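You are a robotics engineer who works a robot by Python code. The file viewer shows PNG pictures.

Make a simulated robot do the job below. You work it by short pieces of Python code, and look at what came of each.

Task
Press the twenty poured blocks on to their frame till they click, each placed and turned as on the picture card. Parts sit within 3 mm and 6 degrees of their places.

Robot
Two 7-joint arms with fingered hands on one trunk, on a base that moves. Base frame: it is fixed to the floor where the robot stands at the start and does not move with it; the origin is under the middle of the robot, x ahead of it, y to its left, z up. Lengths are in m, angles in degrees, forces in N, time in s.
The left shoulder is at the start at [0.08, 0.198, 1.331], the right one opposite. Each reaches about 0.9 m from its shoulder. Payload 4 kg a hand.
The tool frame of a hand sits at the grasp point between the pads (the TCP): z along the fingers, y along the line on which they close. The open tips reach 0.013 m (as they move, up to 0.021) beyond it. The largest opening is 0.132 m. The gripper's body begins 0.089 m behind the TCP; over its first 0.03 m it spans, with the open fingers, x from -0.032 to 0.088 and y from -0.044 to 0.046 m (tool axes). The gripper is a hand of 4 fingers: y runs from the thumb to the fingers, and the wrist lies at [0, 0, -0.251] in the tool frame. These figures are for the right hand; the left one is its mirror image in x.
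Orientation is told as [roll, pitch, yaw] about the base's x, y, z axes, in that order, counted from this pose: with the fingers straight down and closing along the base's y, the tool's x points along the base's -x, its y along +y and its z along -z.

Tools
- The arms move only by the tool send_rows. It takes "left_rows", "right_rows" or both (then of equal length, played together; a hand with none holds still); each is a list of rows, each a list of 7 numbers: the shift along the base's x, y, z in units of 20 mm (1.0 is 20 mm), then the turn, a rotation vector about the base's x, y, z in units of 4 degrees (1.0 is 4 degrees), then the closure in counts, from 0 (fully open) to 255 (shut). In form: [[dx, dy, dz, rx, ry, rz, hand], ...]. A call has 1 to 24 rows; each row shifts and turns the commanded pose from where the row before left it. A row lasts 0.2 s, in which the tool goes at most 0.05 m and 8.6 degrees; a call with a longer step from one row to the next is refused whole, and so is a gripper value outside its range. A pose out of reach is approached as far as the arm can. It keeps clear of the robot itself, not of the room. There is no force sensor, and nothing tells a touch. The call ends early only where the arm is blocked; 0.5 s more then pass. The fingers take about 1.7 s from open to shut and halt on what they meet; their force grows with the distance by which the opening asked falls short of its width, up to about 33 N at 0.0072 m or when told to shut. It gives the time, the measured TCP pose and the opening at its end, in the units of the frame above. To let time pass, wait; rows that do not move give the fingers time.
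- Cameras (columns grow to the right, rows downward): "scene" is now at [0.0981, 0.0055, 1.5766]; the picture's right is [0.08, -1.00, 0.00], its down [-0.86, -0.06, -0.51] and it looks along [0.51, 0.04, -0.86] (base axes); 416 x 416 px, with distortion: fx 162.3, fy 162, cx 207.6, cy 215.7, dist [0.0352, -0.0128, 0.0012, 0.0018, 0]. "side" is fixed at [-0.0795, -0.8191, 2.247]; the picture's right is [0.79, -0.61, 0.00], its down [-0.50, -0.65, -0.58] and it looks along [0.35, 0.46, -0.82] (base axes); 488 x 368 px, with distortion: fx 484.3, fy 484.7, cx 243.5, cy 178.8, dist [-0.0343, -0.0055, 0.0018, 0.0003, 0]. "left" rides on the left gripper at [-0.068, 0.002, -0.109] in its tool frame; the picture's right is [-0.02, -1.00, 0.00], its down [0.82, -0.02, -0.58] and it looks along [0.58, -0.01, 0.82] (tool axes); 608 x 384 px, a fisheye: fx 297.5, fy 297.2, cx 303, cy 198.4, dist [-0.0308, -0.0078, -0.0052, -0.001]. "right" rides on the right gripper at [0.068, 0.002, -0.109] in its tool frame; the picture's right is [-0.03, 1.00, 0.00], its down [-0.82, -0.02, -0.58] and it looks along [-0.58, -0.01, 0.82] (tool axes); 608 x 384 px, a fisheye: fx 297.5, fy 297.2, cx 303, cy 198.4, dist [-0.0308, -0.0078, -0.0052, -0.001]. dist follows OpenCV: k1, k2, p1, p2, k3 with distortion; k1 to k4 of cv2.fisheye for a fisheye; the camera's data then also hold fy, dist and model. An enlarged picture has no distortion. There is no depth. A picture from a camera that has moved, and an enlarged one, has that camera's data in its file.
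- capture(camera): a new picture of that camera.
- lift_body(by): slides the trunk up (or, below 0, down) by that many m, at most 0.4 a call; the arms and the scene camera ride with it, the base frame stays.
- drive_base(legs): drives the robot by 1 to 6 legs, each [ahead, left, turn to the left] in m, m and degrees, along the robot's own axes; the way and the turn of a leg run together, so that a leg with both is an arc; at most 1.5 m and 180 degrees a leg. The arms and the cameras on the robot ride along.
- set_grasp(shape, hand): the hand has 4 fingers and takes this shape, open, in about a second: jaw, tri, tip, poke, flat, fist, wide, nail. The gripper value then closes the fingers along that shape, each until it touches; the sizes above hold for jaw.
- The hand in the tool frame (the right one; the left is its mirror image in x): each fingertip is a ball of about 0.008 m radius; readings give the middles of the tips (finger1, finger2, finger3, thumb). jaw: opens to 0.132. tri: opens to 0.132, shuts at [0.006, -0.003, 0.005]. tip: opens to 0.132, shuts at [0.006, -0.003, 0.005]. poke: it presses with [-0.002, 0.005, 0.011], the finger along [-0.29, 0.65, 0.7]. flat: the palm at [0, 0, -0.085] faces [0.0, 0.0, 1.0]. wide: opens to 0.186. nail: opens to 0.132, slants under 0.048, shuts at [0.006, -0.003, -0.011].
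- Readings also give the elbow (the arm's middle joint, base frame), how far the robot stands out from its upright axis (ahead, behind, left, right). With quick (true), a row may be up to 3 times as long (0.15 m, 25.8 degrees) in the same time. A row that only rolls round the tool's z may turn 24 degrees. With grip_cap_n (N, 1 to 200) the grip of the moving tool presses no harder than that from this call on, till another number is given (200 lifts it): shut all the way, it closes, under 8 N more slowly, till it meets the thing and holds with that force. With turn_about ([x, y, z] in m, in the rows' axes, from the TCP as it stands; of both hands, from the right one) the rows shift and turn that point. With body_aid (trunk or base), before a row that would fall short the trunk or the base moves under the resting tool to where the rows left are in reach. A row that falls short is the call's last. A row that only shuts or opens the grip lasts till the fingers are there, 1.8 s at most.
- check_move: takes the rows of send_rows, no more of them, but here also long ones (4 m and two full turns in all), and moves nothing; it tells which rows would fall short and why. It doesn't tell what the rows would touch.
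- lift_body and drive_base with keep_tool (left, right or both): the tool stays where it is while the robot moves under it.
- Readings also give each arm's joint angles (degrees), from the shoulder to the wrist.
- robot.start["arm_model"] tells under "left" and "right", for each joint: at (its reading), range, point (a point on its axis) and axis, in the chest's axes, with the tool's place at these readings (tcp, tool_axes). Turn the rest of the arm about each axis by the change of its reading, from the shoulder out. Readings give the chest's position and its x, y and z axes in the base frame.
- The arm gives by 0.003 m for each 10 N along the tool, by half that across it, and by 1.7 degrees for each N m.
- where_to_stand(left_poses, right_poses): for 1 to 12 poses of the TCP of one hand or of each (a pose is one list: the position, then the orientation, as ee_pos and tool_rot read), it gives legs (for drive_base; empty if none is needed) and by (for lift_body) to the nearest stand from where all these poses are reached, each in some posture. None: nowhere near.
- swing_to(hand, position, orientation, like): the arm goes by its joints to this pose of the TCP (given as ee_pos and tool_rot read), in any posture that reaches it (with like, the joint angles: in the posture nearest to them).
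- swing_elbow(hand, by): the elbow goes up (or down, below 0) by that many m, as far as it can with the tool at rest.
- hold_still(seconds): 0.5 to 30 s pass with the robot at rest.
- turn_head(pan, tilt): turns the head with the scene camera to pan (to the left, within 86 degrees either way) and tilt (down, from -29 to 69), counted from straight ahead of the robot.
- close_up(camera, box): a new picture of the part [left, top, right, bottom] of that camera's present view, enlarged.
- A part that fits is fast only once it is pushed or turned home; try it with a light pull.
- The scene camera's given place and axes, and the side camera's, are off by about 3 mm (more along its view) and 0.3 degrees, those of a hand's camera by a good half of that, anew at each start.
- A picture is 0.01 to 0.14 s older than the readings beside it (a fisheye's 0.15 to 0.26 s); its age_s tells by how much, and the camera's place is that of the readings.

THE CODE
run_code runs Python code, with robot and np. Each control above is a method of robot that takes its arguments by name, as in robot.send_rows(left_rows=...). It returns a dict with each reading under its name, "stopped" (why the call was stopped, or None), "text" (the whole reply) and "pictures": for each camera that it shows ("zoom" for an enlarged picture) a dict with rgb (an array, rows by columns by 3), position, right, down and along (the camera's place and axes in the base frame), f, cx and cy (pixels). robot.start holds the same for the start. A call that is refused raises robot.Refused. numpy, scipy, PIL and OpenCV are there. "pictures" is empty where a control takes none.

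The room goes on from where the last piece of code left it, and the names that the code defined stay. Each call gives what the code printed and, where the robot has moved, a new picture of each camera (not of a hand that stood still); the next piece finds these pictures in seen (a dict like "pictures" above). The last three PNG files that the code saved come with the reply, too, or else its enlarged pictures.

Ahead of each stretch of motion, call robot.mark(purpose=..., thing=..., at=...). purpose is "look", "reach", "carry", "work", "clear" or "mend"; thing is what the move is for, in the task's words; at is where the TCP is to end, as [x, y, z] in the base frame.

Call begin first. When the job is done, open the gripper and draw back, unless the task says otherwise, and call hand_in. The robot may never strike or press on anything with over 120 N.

Request:
begin()

```text
The code runs in /workdir/runs/start0.
t: 0.0
left_ee_pos: [0.3583, 0.151, 0.9922]
left_tool_rot: [0.0, -0.3, 0.0]
left_finger_gap: 0.1319
left_shape: jaw
left_fingertips: [[-0.0181, 0.0735, 0.0047], [0.0181, 0.0746, 0.0049], [0.0179, -0.0736, 0.005], [-0.0186, -0.074, 0.0051]]
left_joint angles: [-9.6, -56.2, 95.1, 79.4, 105.8, 163.9, -154.6]
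left_elbow: [0.0739, 0.198, 1.1308]
right_ee_pos: [0.2961, -0.1145, 0.9442]
right_tool_rot: [0.0, 0.1, 0.1]
right_finger_gap: 0.1316
right_shape: jaw
right_fingertips: [[0.0183, 0.0732, 0.0055], [-0.0179, 0.0735, 0.0049], [-0.0178, -0.0735, 0.0043], [0.0185, -0.074, 0.0051]]
right_joint angles: [-20.8, -56.2, 72.8, 100.9, 108.0, 161.5, 38.8]
right_elbow: [0.0276, -0.2171, 1.0888]
trunk travel left (down, up): [-0.74, 0.1]
robot x, y, heading: [0.0013, 0.001, 0.1]
stands out: [0.451, 0.275, 0.282, 0.318]
chest position: [0.0007, 0.0012, 1.3301]
chest axes: [[1.0, 0.0, -0.0004], [0.0, 1.0, -0.0002], [0.0004, 0.0002, 1.0]]
head pan, tilt: [4.3, 59.0]
at 0 s; pictures: scene, right, left, side
```

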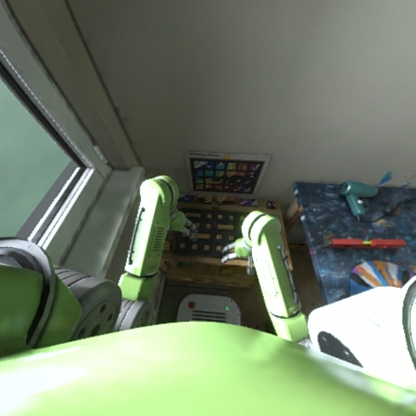

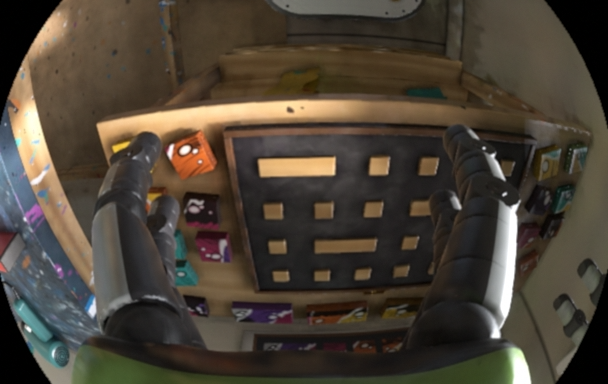

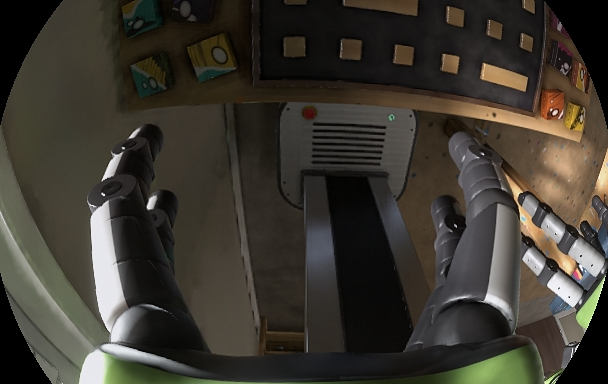

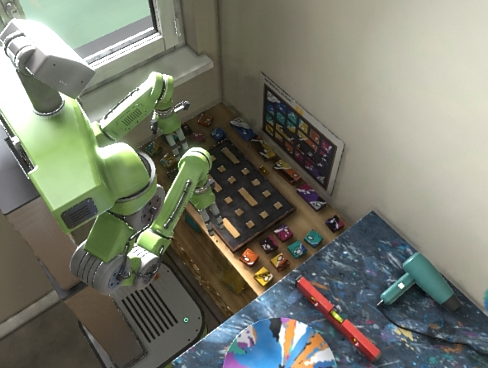

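```python
import json
print(robot.start.keys())
for k,v in robot.start.items():
    if k not in ('pictures','text'):
        print(k, v)
for k,p in robot.start['pictures'].items():
    print(k, {a:(b if a!='rgb' else b.shape) for a,b in p.items()})
r=robot.close_up(camera='scene', box=[180,140,280,210])
print(r['text'])
print({a:(b if a!='rgb' else b.shape) for a,b in r['pictures']['zoom'].items()})
r2=robot.close_up(camera='side', box=[250,70,360,200])
r3=robot.close_up(camera='side', box=[130,100,360,300])
```

```text
dict_keys(['stopped', 'text', 't', 'left_ee_pos', 'left_tool_rot', 'left_finger_gap', 'left_shape', 'left_fingertips', 'left_joint angles', 'left_elbow', 'right_ee_pos', 'right_tool_rot', 'right_finger_gap', 'right_shape', 'right_fingertips', 'right_joint angles', 'right_elbow', 'trunk travel left (down, up)', 'robot x, y, heading', 'stands out', 'chest position', 'chest axes', 'head pan, tilt', 'pictures', 'arm_model'])
stopped None
t 0.0
left_ee_pos [0.3583, 0.151, 0.9922]
left_tool_rot [0.0, -0.3, 0.0]
left_finger_gap 0.1319
left_shape jaw
left_fingertips [[-0.0181, 0.0735, 0.0047], [0.0181, 0.0746, 0.0049], [0.0179, -0.0736, 0.005], [-0.0186, -0.074, 0.0051]]
left_joint angles [-9.6, -56.2, 95.1, 79.4, 105.8, 163.9, -154.6]
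left_elbow [0.0739, 0.198, 1.1308]
right_ee_pos [0.2961, -0.1145, 0.9442]
right_tool_rot [0.0, 0.1, 0.1]
right_finger_gap 0.1316
right_shape jaw
right_fingertips [[0.0183, 0.0732, 0.0055], [-0.0179, 0.0735, 0.0049], [-0.0178, -0.0735, 0.0043], [0.0185, -0.074, 0.0051]]
right_joint angles [-20.8, -56.2, 72.8, 100.9, 108.0, 161.5, 38.8]
right_elbow [0.0276, -0.2171, 1.0888]
trunk travel left (down, up) [-0.74, 0.1]
robot x, y, heading [0.0013, 0.001, 0.1]
stands out [0.451, 0.275, 0.282, 0.318]
chest position [0.0007, 0.0012, 1.3301]
chest axes [[1.0, 0.0, -0.0004], [0.0, 1.0, -0.0002], [0.0004, 0.0002, 1.0]]
head pan, tilt [4.3, 59.0]
arm_model {'left': {'at': [-9.6, -56.2, 95.11, 79.43, 105.79, 163.87, -154.63], 'range': [[-107.0, 107.0], [-66.0, 124.0], [-26.0, 95.0], [2.0, 147.0], [-164.0, 164.0], [-164.0, 164.0], [-172.0, 172.0]], 'point': [[0.0794, 0.1972, 0.1002], [0.0795, 0.1972, 0.0002], [-0.0581, 0.2205, -0.0933], [0.0736, 0.1983, -0.2013], [0.1752, 0.1811, -0.1866], [0.3552, 0.1506, -0.0881], [0.3556, 0.1506, -0.1581]], 'axis': [[-0.0004, -0.0002, 1.0], [-0.1668, -0.986, -0.0003], [-0.1668, -0.986, -0.0003], [-0.1668, -0.986, -0.0003], [-0.8677, 0.147, -0.4749], [-0.7849, 0.3716, 0.4958], [-0.0055, 0.0001, 1.0]], 'slides': [False, False, False, False, False, False, False], 'tcp': [0.3566, 0.1506, -0.3394], 'tool_axes': [[-1.0, 0.0007, -0.0055], [0.0007, 1.0, -0.0001], [0.0055, -0.0001, -1.0]]}, 'right': {'at': [-20.79, -56.19, 72.77, 100.89, 108.05, 161.5, 38.84], 'range': [[-107.0, 107.0], [-66.0, 124.0], [-26.0, 95.0], [2.0, 147.0], [-164.0, 164.0], [-164.0, 164.0], [-172.0, 172.0]], 'point': [[0.0794, -0.1979, 0.1001], [0.0795, -0.1978, 0.0001], [-0.0509, -0.2473, -0.0934], [0.0262, -0.218, -0.2441], [0.1227, -0.1814, -0.2309], [0.2948, -0.1161, -0.1352], [0.2948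, -0.1161, -0.2052]], 'axis': [[0.0004, 0.0002, -1.0], [0.3549, -0.9349, -0.0001], [0.3549, -0.9349, -0.0001], [0.3549, -0.9349, -0.0001], [0.8293, 0.3148, 0.4617], [0.6749, 0.5432, -0.4994], [0.0007, 0.0006, -1.0]], 'slides': [False, False, False, False, False, False, False], 'tcp': [0.2949, -0.116, -0.3865], 'tool_axes': [[-1.0, 0.0002, -0.0007], [0.0002, 1.0, 0.0006], [0.0007, 0.0006, -1.0]]}}
scene {'position': array([0.0981, 0.0055, 1.5766]), 'right': array([ 7.510e-02, -9.972e-01,  2.000e-04]), 'down': array([-0.8554, -0.0645, -0.5139]), 'along': array([ 0.5125,  0.0384, -0.8578]), 'f': 162.3, 'cx': 207.6, 'cy': 215.7, 'fy': 162.0, 'dist': array([ 0.0352, -0.0128,  0.0012,  0.0018,  0.    ]), 'model': 'radial', 'age_s': 0.121, 'rgb': (416, 416, 3)}
right {'position': array([ 0.2281, -0.1138,  1.0546]), 'right': array([ 2.560e-02,  9.997e-01, -2.000e-04]), 'down': array([ 0.8167, -0.0207,  0.5767]), 'along': array([ 0.5765, -0.0148, -0.817 ]), 'f': 297.5, 'cx': 303.0, 'cy': 198.4, 'fy': 297.2, 'dist': array([-0.0308, -0.0078, -0.0052, -0.001 ]), 'model': 'fisheye', 'age_s': 0.194, 'rgb': (384, 608, 3)}
left {'position': array([0.4257, 0.1543, 1.1016]), 'right': array([ 0.024 , -0.9997,  0.0012]), 'down': array([-0.8195, -0.0189,  0.5728]), 'along': array([-0.5726, -0.0147, -0.8197]), 'f': 297.5, 'cx': 303.0, 'cy': 198.4, 'fy': 297.2, 'dist': array([-0.0308, -0.0078, -0.0052, -0.001 ]), 'model': 'fisheye', 'age_s': 0.178, 'rgb': (384, 608, 3)}
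side {'position': array([-0.0795, -0.8191,  2.247 ]), 'right': array([ 0.7915, -0.6111,  0.    ]), 'down': array([-0.4991, -0.6464, -0.5772]), 'along': array([ 0.3527,  0.4569, -0.8166]), 'f': 484.3, 'cx': 243.5, 'cy': 178.8, 'fy': 484.7, 'dist': array([-0.0343, -0.0055,  0.0018,  0.0003,  0.    ]), 'model': 'radial', 'age_s': 0.091, 'rgb': (368, 488, 3)}
4.19 times; it has an f, cx and cy of its own
{'position': array([0.0981, 0.0055, 1.5766]), 'right': array([ 7.510e-02, -9.972e-01,  2.000e-04]), 'down': array([-0.8554, -0.0645, -0.5139]), 'along': array([ 0.5125,  0.0384, -0.8578]), 'f': 679.4, 'cx': 115.6, 'cy': 377.7, 'age_s': 0.121, 'rgb': (416, 416, 3)}
at 0 s; pictures: 002_zoom.png, 003_zoom.png, 004_zoom.png
```

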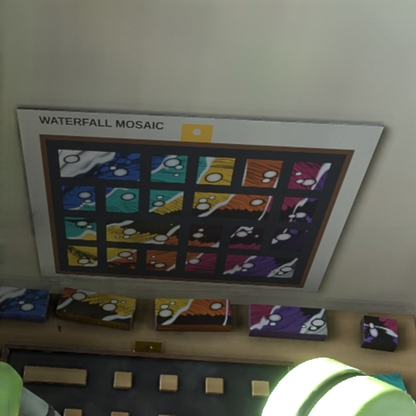

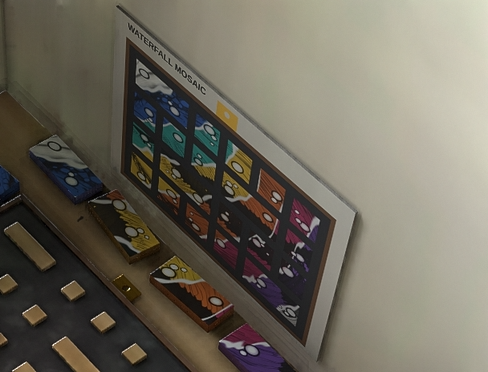

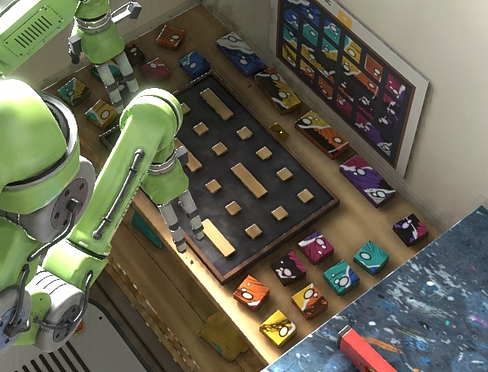

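```python
import numpy as np, cv2
from PIL import Image
def zoom(cam, box):
    r=robot.close_up(camera=cam, box=[int(b) for b in box])
    return r['pictures']['zoom']
z1=zoom('scene',[186,148,232,196]); z2=zoom('scene',[222,150,272,200])
print(z1['f'],z1['cx'],z1['cy'],z2['f'])
z3=zoom('side',[255,70,345,138]); z4=zoom('side',[255,125,345,200])
im=np.hstack([z1['rgb'],z2['rgb']])
Image.fromarray(cv2.resize(im,None,fx=2,fy=2,interpolation=cv2.INTER_CUBIC)).save('a.png')
print(z3['rgb'].shape,z4['rgb'].shape,z3['f'],z4['f'])
im=np.hstack([z3['rgb'],z4['rgb']])
Image.fromarray(cv2.resize(im,None,fx=2,fy=2,interpolation=cv2.INTER_CUBIC)).save('b.png')
```

```text
1412.3 196.3 587.4 1354.9
(372, 488, 3) (372, 488, 3) 2615.7 2401.2
at 0 s; pictures: a.png, b.png
```

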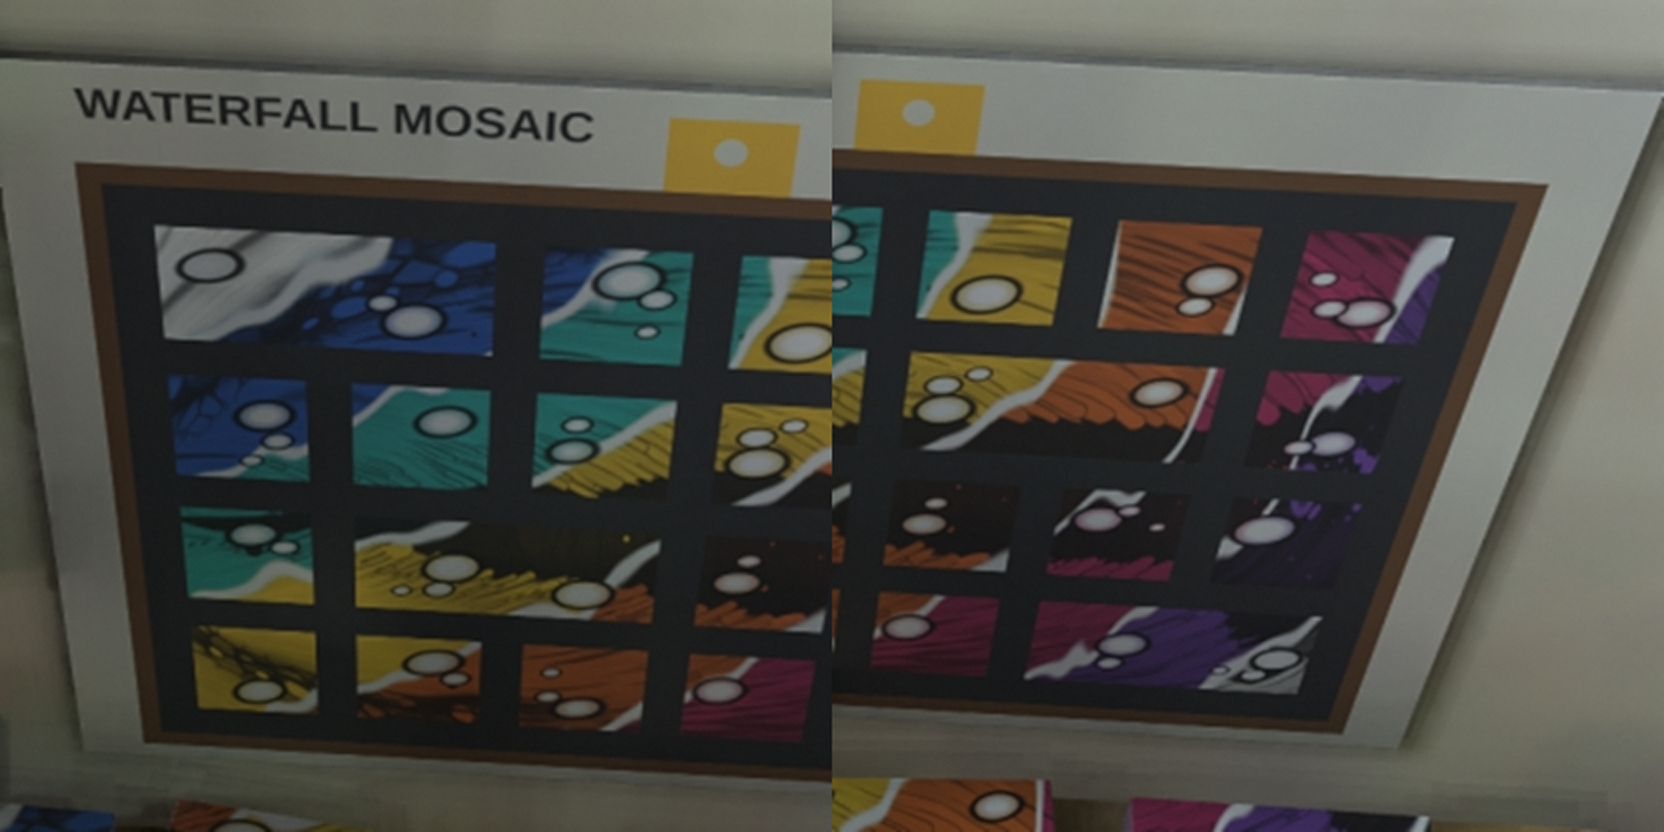

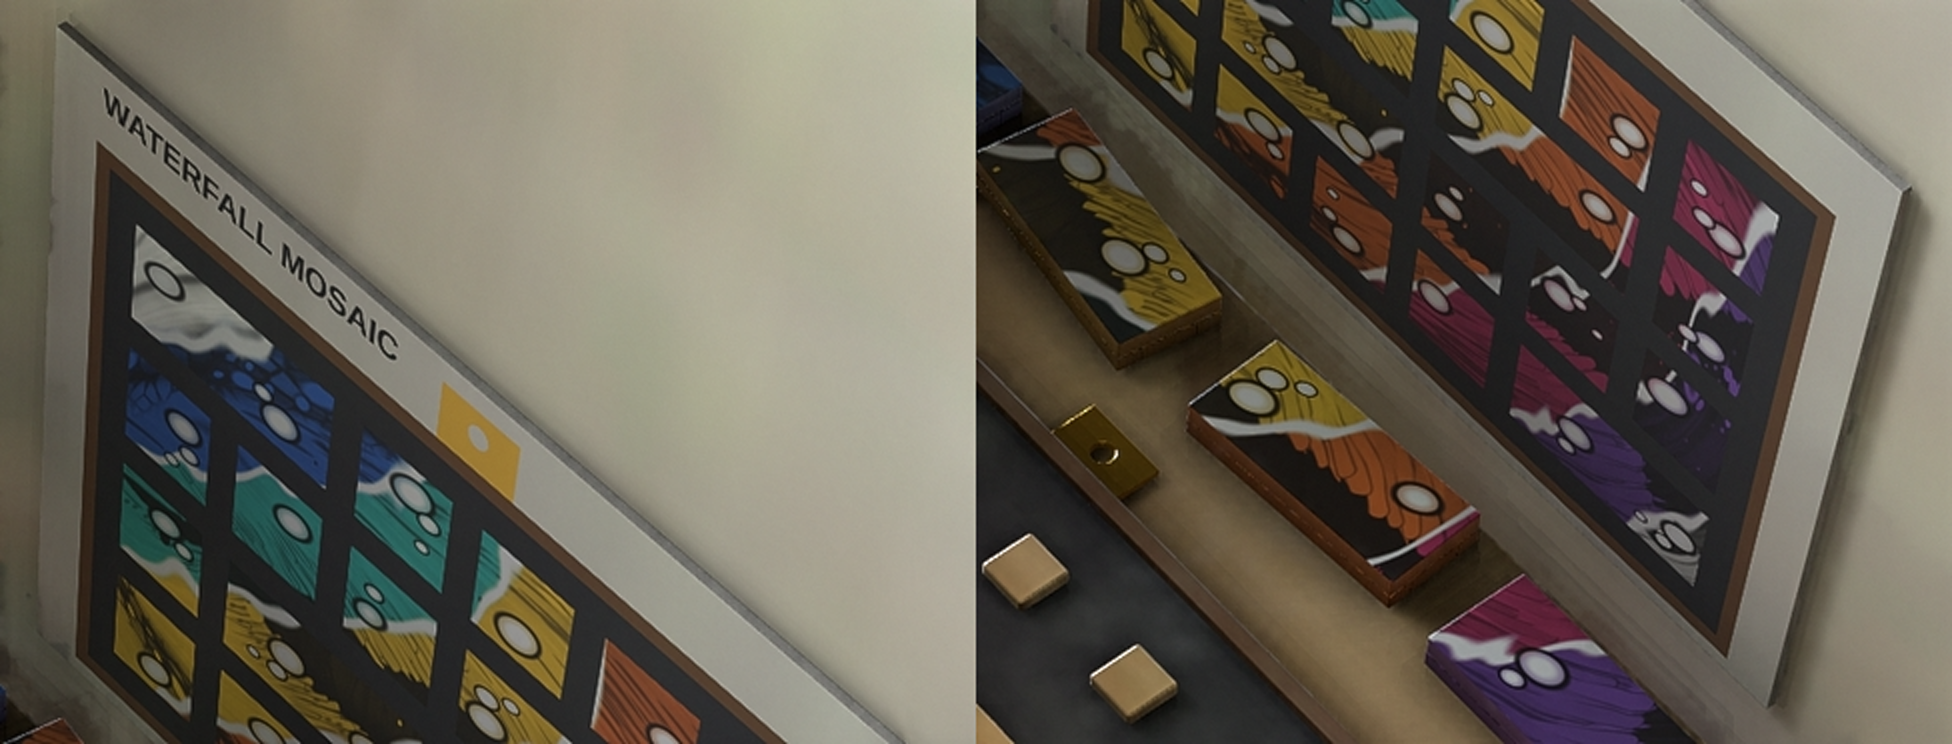

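```python
import pickle, time
def project(c, P):
    P=np.asarray(P,float); d=P-c['position']
    X=d@c['right']; Y=d@c['down']; Z=d@c['along']
    m=c.get('model'); fy=c.get('fy',c['f'])
    if m=='fisheye':
        r=np.hypot(X,Y); th=np.arctan2(r,Z); k=c['dist']
        td=th*(1+k[0]*th**2+k[1]*th**4+k[2]*th**6+k[3]*th**8)
        s=td/np.maximum(r,1e-12); x=X*s; y=Y*s
    else:
        Z=np.where(Z>1e-6,Z,1e-6)
        x=X/Z; y=Y/Z
        if m=='radial':
            k1,k2,p1,p2,k3=c['dist']; r2=x*x+y*y; g=1+k1*r2+k2*r2**2+k3*r2**3
            x,y=x*g+2*p1*x*y+p2*(r2+2*x*x), y*g+p1*(r2+2*y*y)+2*p2*x*y
    return np.stack([c['f']*x+c['cx'], fy*y+c['cy']],-1)
def ray(c, px):
    px=np.asarray(px,float); m=c.get('model'); fy=c.get('fy',c['f'])
    K=np.array([[c['f'],0,c['cx']],[0,fy,c['cy']],[0,0,1.]])
    if m=='fisheye':
        x=(px[0]-c['cx'])/c['f']; y=(px[1]-c['cy'])/fy; td=np.hypot(x,y); k=c['dist']; th=td
        for _ in range(30): th=td/(1+k[0]*th**2+k[1]*th**4+k[2]*th**6+k[3]*th**8)
        v=np.array([x/max(td,1e-12)*np.sin(th),y/max(td,1e-12)*np.sin(th),np.cos(th)])
    elif m=='radial':
        u=cv2.undistortPoints(px.reshape(1,1,2),K,np.array(c['dist'],float)).ravel(); v=np.array([u[0],u[1],1])
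    else:
        v=np.array([(px[0]-c['cx'])/c['f'],(px[1]-c['cy'])/fy,1])
    d=v[0]*c['right']+v[1]*c['down']+v[2]*c['along']
    return d/np.linalg.norm(d)
def hit(c,px,z):
    d=ray(c,px); t=(z-c['position'][2])/d[2]; return c['position']+t*d
def tri(obs):
    A=np.zeros((3,3)); b=np.zeros(3)
    for c,px in obs:
        d=ray(c,px); M=np.eye(3)-np.outer(d,d); A+=M; b+=M@c['position']
    P=np.linalg.solve(A,b)
    e=[np.linalg.norm(np.cross(P-c['position'],ray(c,px))) for c,px in obs]
    return P,e
def tiles(cam, box, w, h):
    out=[]
    nx=int(np.ceil((box[2]-box[0]-w)/(w*0.85)))+1; ny=int(np.ceil((box[3]-box[1]-h)/(h*0.85)))+1
    for y in np.linspace(box[1],box[3]-h,max(ny,1)):
        for x in np.linspace(box[0],box[2]-w,max(nx,1)):
            out.append(zoom(cam,[x,y,x+w,y+h]))
    return out
def sample(cams, P):
    H,W=P.shape[:2]; out=np.zeros((H,W,3),np.uint8); best=np.zeros((H,W))
    for c in cams:
        uv=project(c,P).astype(np.float32); h,w=c['rgb'].shape[:2]
        m=np.minimum(np.minimum(uv[...,0],w-1-uv[...,0]),np.minimum(uv[...,1],h-1-uv[...,1]))
        if c.get('model')!='fisheye':
            m=np.where((P-c['position'])@c['along']>0.01,m,-1)
        im=cv2.remap(c['rgb'],uv[...,0],uv[...,1],cv2.INTER_LINEAR)
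        k=m>best; out[k]=im[k]; best[k]=m[k]
    return out
def ortho(cams,z,xr,yr,res):
    # picture: up = +x, right = -y
    xs=np.arange(xr[1],xr[0],-res); ys=np.arange(yr[1],yr[0],-res)
    Y,X=np.meshgrid(ys,xs); P=np.stack([X,Y,np.full_like(X,z)],-1)
    return sample(cams,P)
def gam(im,g=0.6):
    return (255*(im/255.)**g).astype(np.uint8)
def grid(im,xr,yr,res,step=0.05):
    im=im.copy()
    for x in np.arange(np.ceil(xr[0]/step)*step,xr[1],step):
        r=int(round((xr[1]-x)/res)); cv2.line(im,(0,r),(12,r),(0,255,0),1); cv2.putText(im,'%.2f'%x,(14,r+4),0,0.4,(0,255,0),1)
    for y in np.arange(np.ceil(yr[0]/step)*step,yr[1],step):
        c=int(round((yr[1]-y)/res)); cv2.line(im,(c,0),(c,12),(0,255,0),1); cv2.putText(im,'%.2f'%y,(c-16,24),0,0.4,(0,255,0),1)
    return im
def save(im,n): Image.fromarray(im).save(n)
t0=time.time()
T_side=tiles('side',[130,60,360,300],82,62)
T_scene=tiles('scene',[130,140,310,290],70,70)
print(len(T_side),len(T_scene),time.time()-t0, T_side[0]['f'],T_scene[0]['f'])
S0=robot.start['pictures']
for nm,obs in {'tab':[(S0['side'],[261,160]),(S0['scene'],[215.5,200])]}.items(): print(nm,tri(obs))
xr=(0.15,0.7); yr=(-0.45,0.45)
for n,T in (('a.png',T_side),('b.png',T_scene)):
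    save(grid(gam(ortho(T,0.75,xr,yr,0.0006)),xr,yr,0.0006),n)
save(grid(gam(ortho([S0['right']],0.75,xr,yr,0.0006)),xr,yr,0.0006),'c.png')
```

```text
20 9 15.524973630905151 2862.3 968.3
tab (array([6.37273482e-01, 5.21581381e-05, 8.39306902e-01]), [np.float64(0.0062893483287948075), np.float64(0.006289348328794862)])
at 0 s; pictures: a.png, b.png, c.png
```

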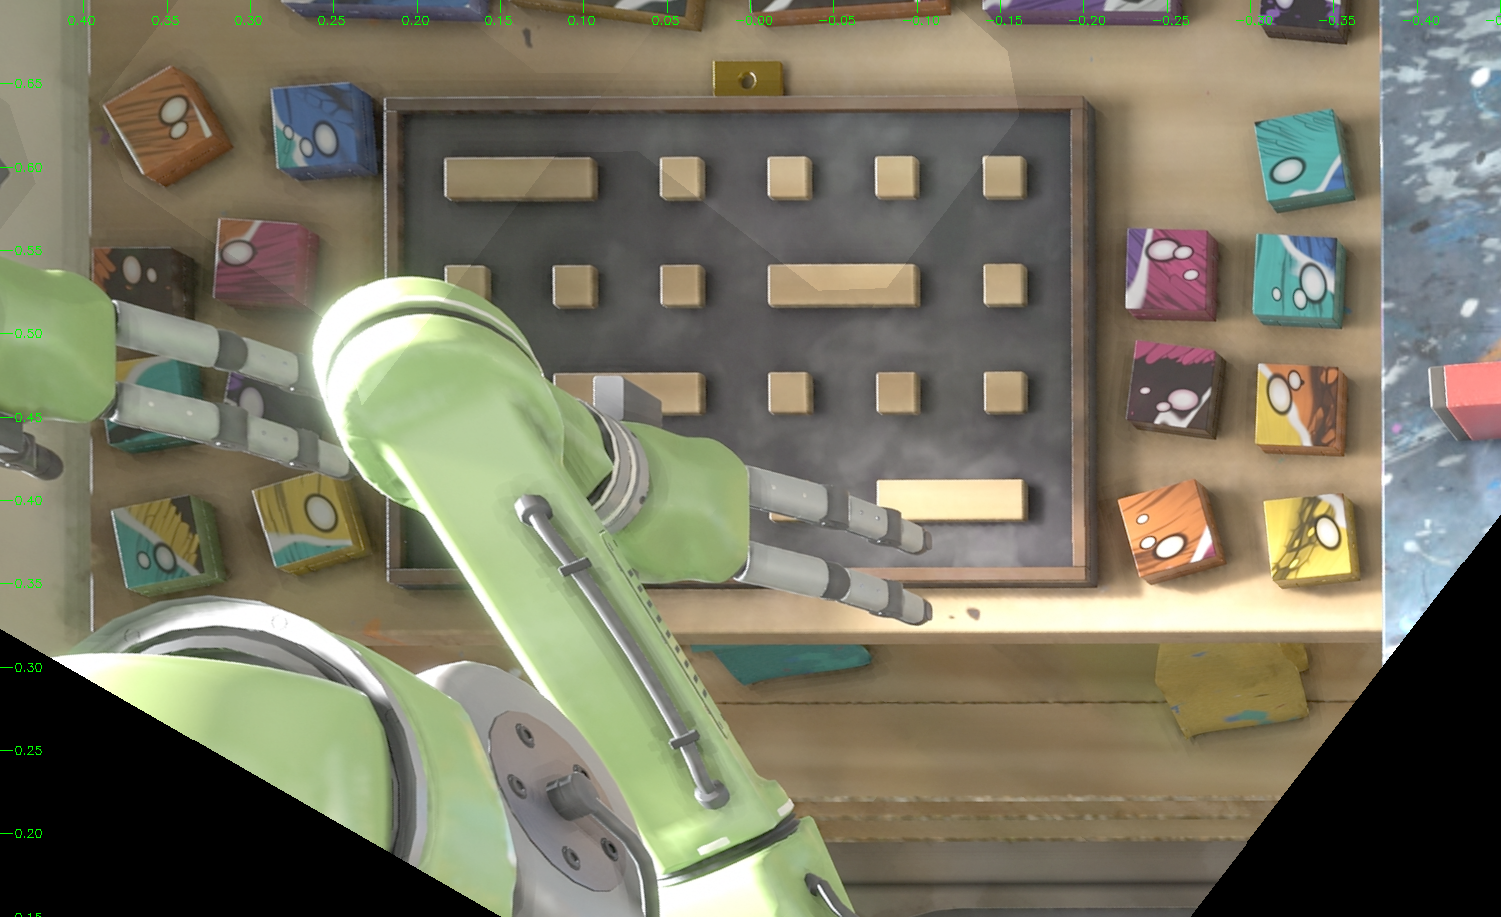

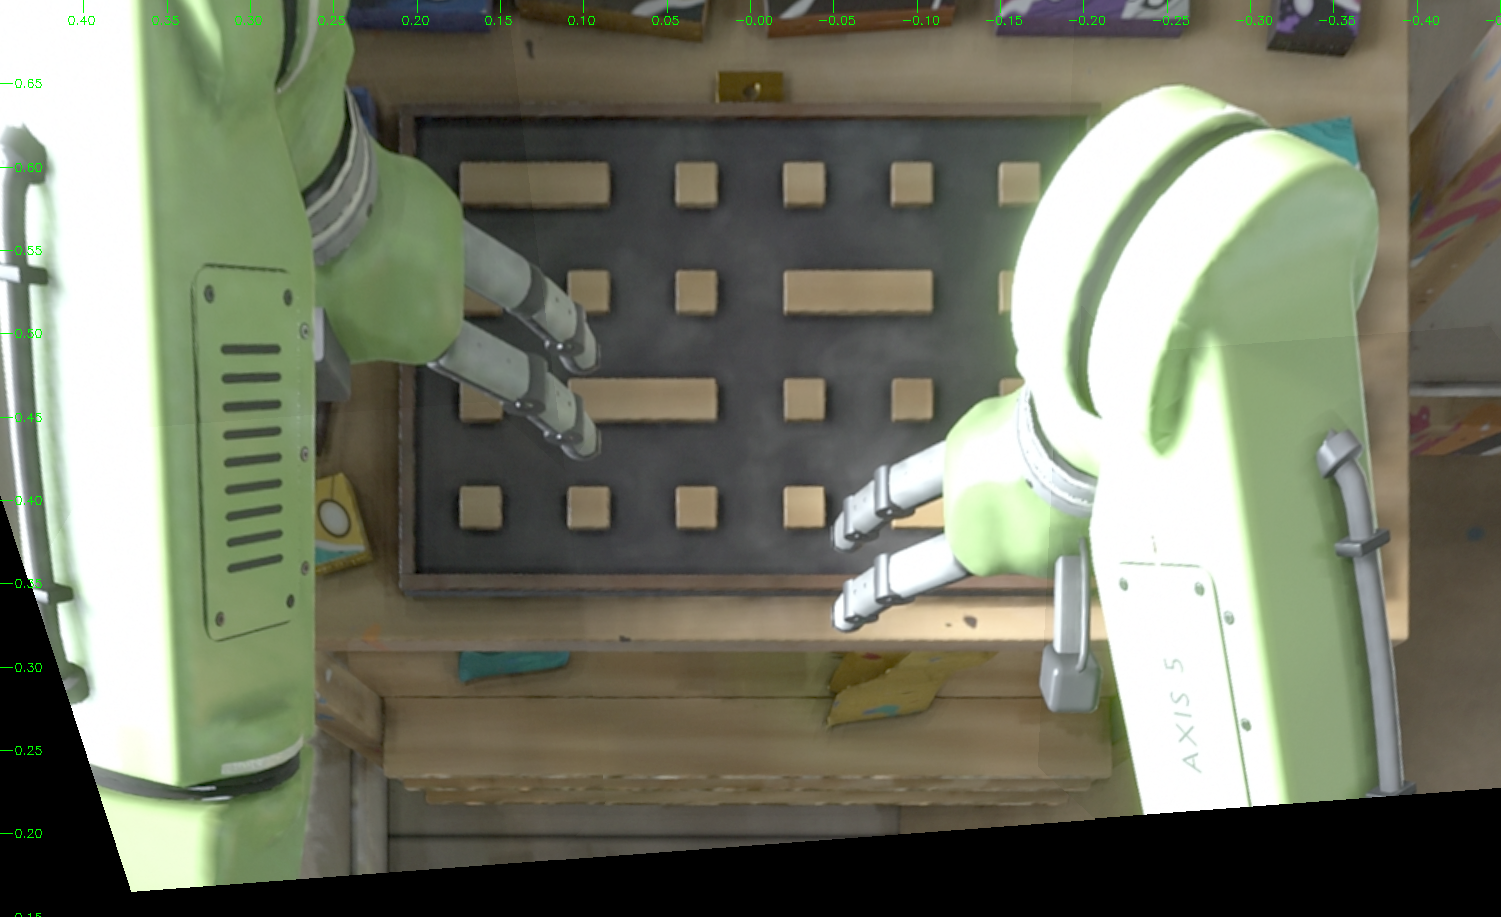

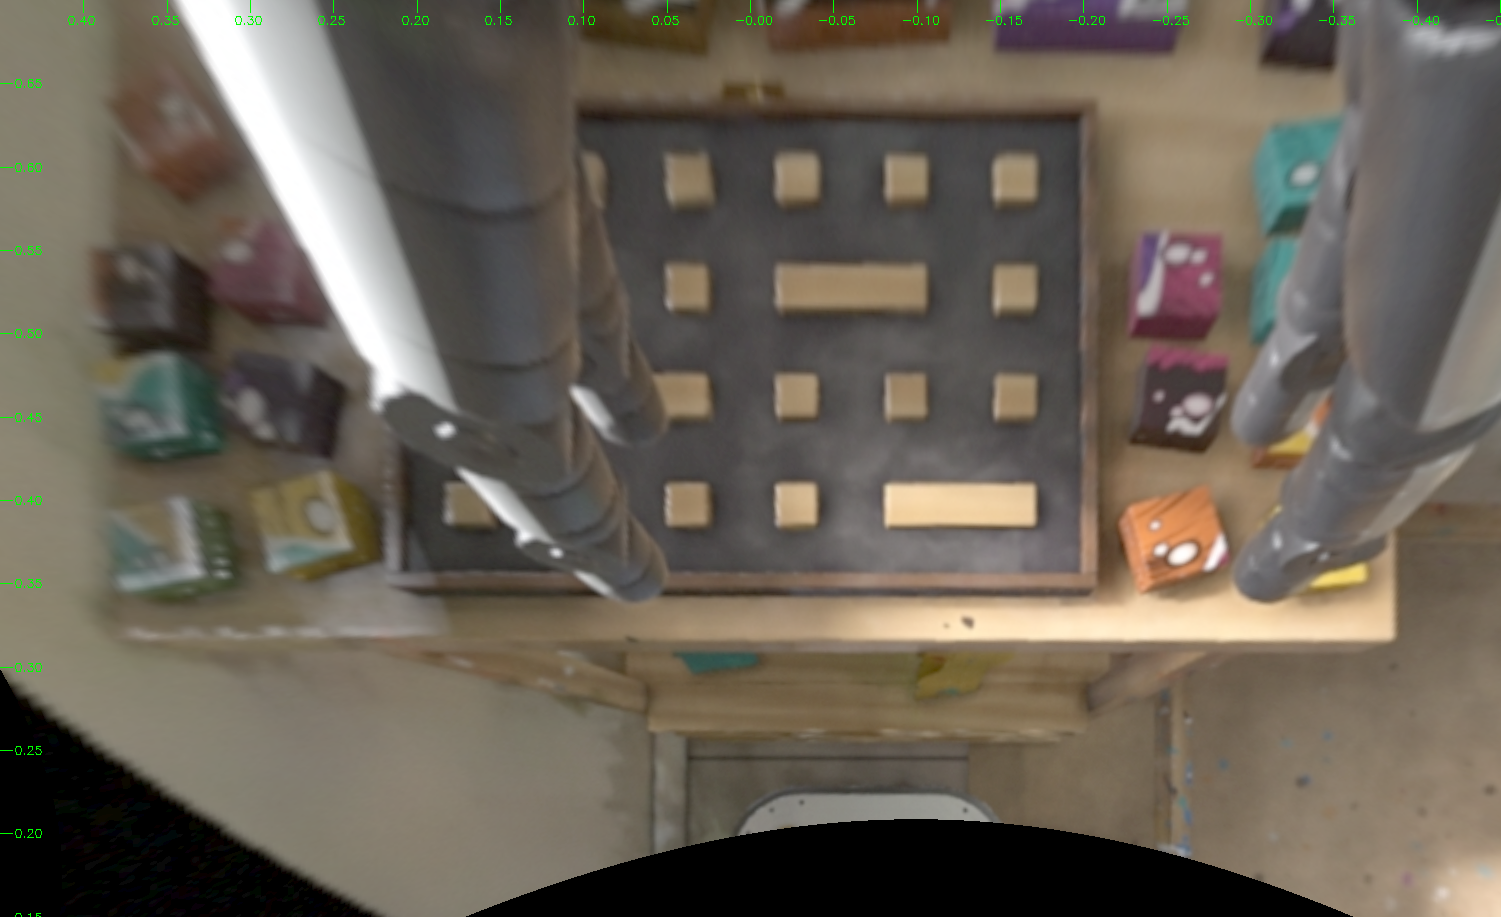

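```python
t0=time.time()
T_r0=tiles('right',[90,110,600,360],150,95)
T_l0=tiles('left',[100,0,600,150],150,95)
print(len(T_r0),len(T_l0),time.time()-t0,[round(t['f']) for t in T_r0], T_r0[0]['rgb'].shape)
xr=(0.28,0.80); yr=(-0.45,0.45)
for n,T in (('a.png',T_side),('b.png',T_r0),('c.png',T_l0)):
    save(grid(gam(ortho(T,0.755,xr,yr,0.0005)),xr,yr,0.0005),n)
```

```text
12 8 16.208842039108276 [838, 1132, 970, 438, 844, 1137, 975, 445, 710, 1034, 855, 321] (608, 608, 3)
at 0 s; pictures: a.png, b.png, c.png
```

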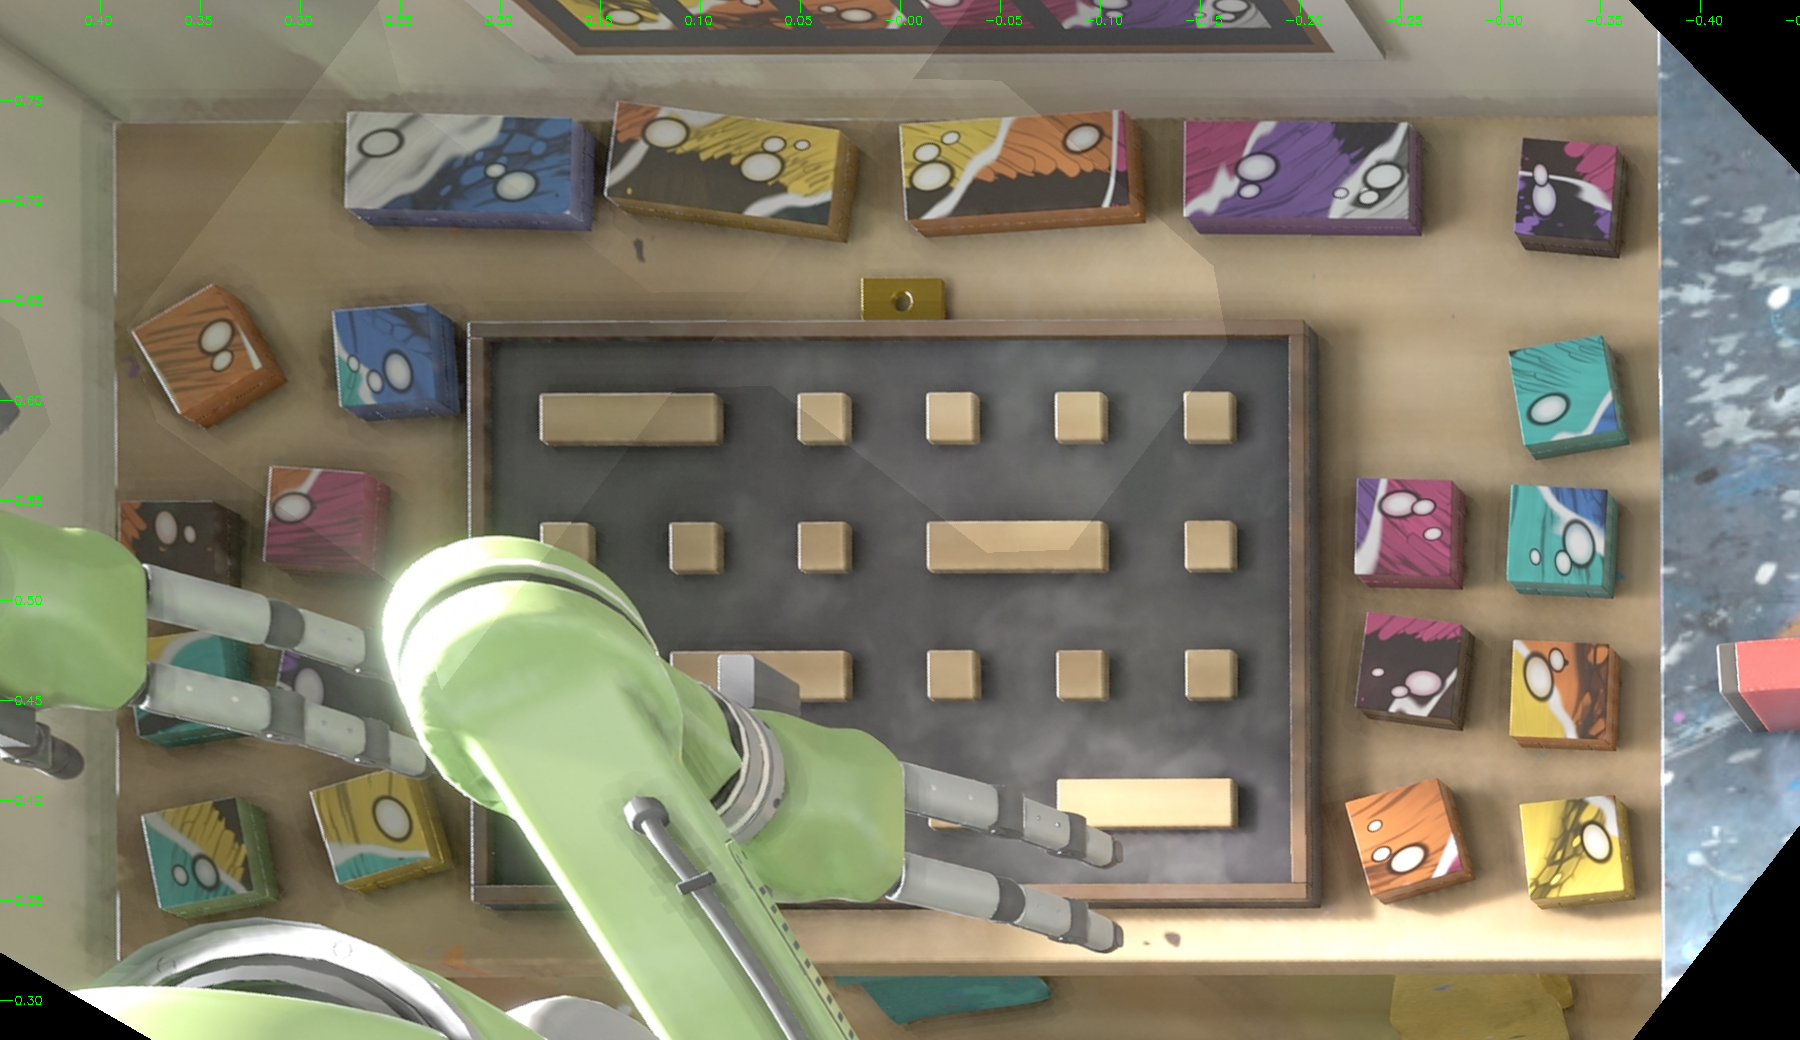

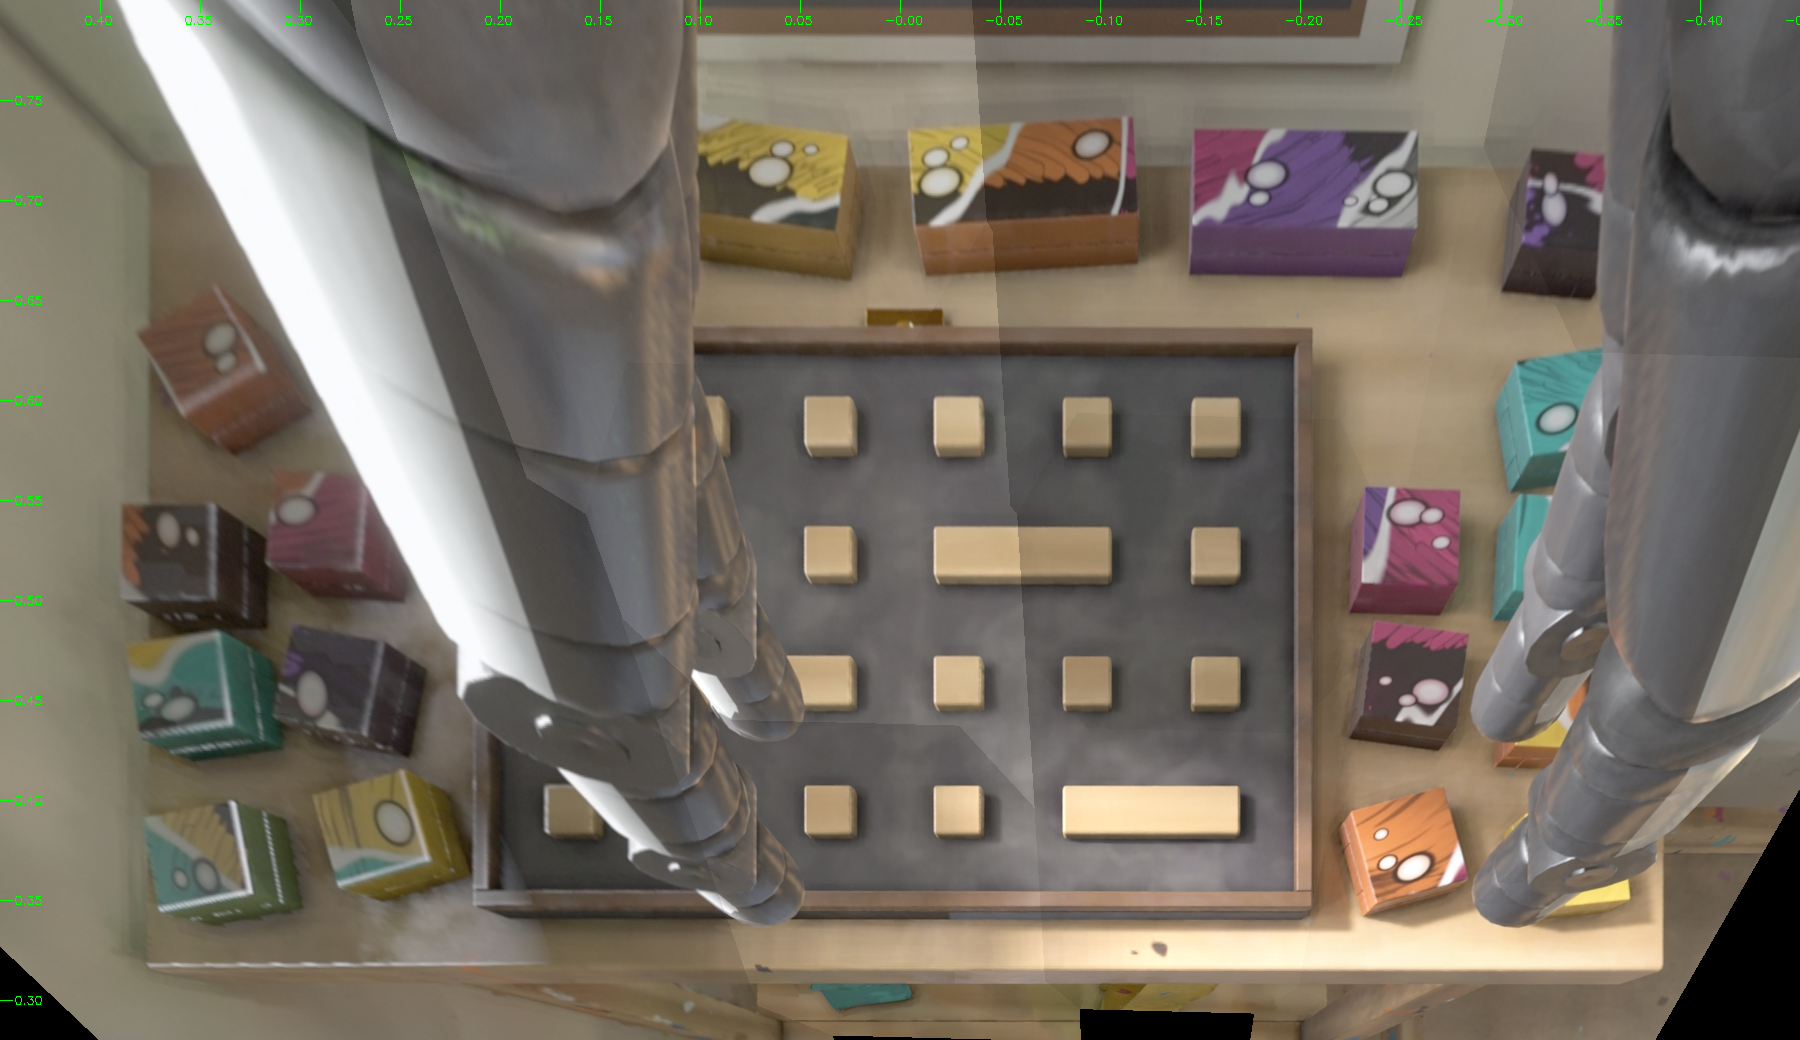

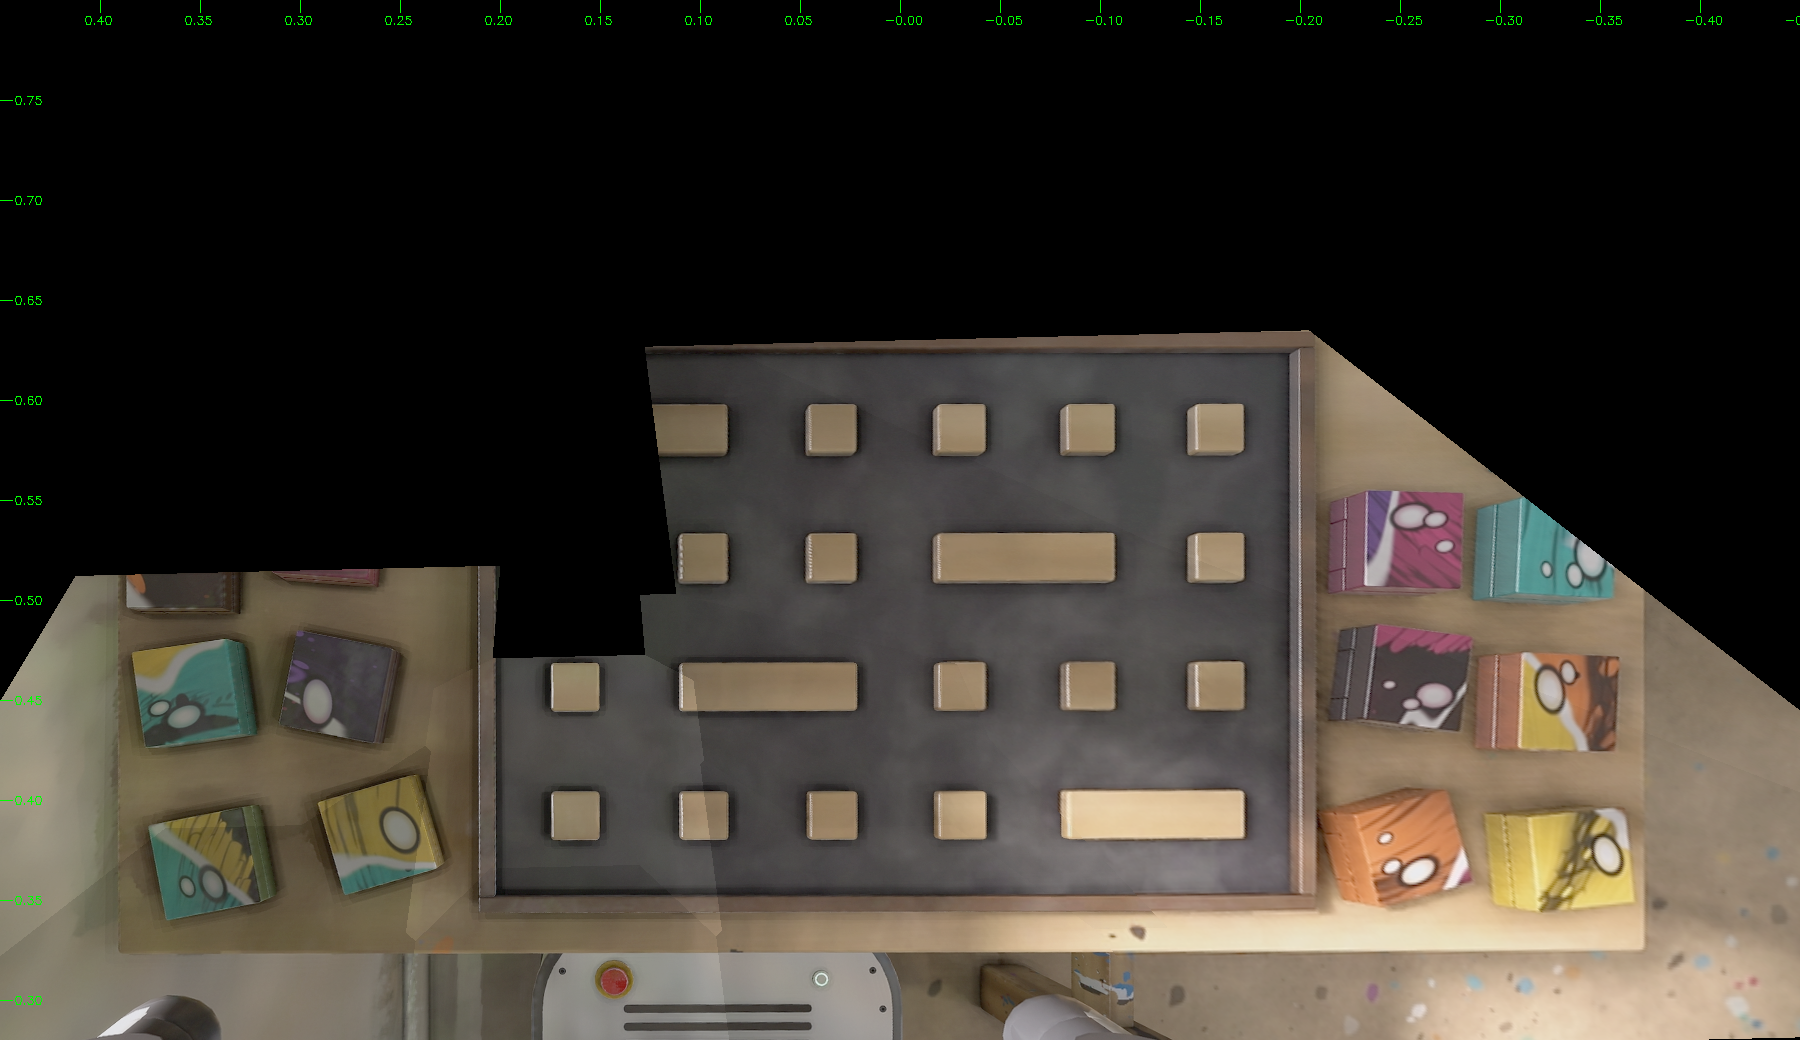

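```python
def zoom_at(cam, c, P, half):
    uv=project(c,P); return zoom(cam,[uv[0]-half,uv[1]-half,uv[0]+half+1,uv[1]+half+1])
za=zoom_at('right',S0['right'],[0.52,-0.25,0.75],32)
zb=zoom_at('right',S0['right'],[0.55,-0.16,0.75],32)
zc=zoom_at('left',S0['left'],[0.39,-0.23,0.75],32)
zd=zoom_at('left',S0['left'],[0.39,-0.03,0.75],32)
print([z['f'] for z in (za,zb,zc,zd)])
save(gam(np.vstack([np.hstack([za['rgb'],zb['rgb']]),np.hstack([zc['rgb'],zd['rgb']])])),'a.png')
# rectified card
def plane_img(cams,o,u,v,W,H,res):
    U,V=np.meshgrid(np.arange(0,W,res),np.arange(0,H,res))
    P=np.array(o)+U[...,None]*np.array(u)+V[...,None]*np.array(v)
    return sample(cams,P)
a=plane_img(T_scene,[0.725,0.28,1.1],[0,-1,0],[0,0,-1],0.56,0.38,0.0006)
b=plane_img(T_side,[0.725,0.28,1.1],[0,-1,0],[0,0,-1],0.56,0.38,0.0006)
save(gam(np.hstack([a,b])),'b.png')
```

```text
[2268.1, 2268.1, 705.0, 1526.1]
at 0 s; pictures: a.png, b.png
```

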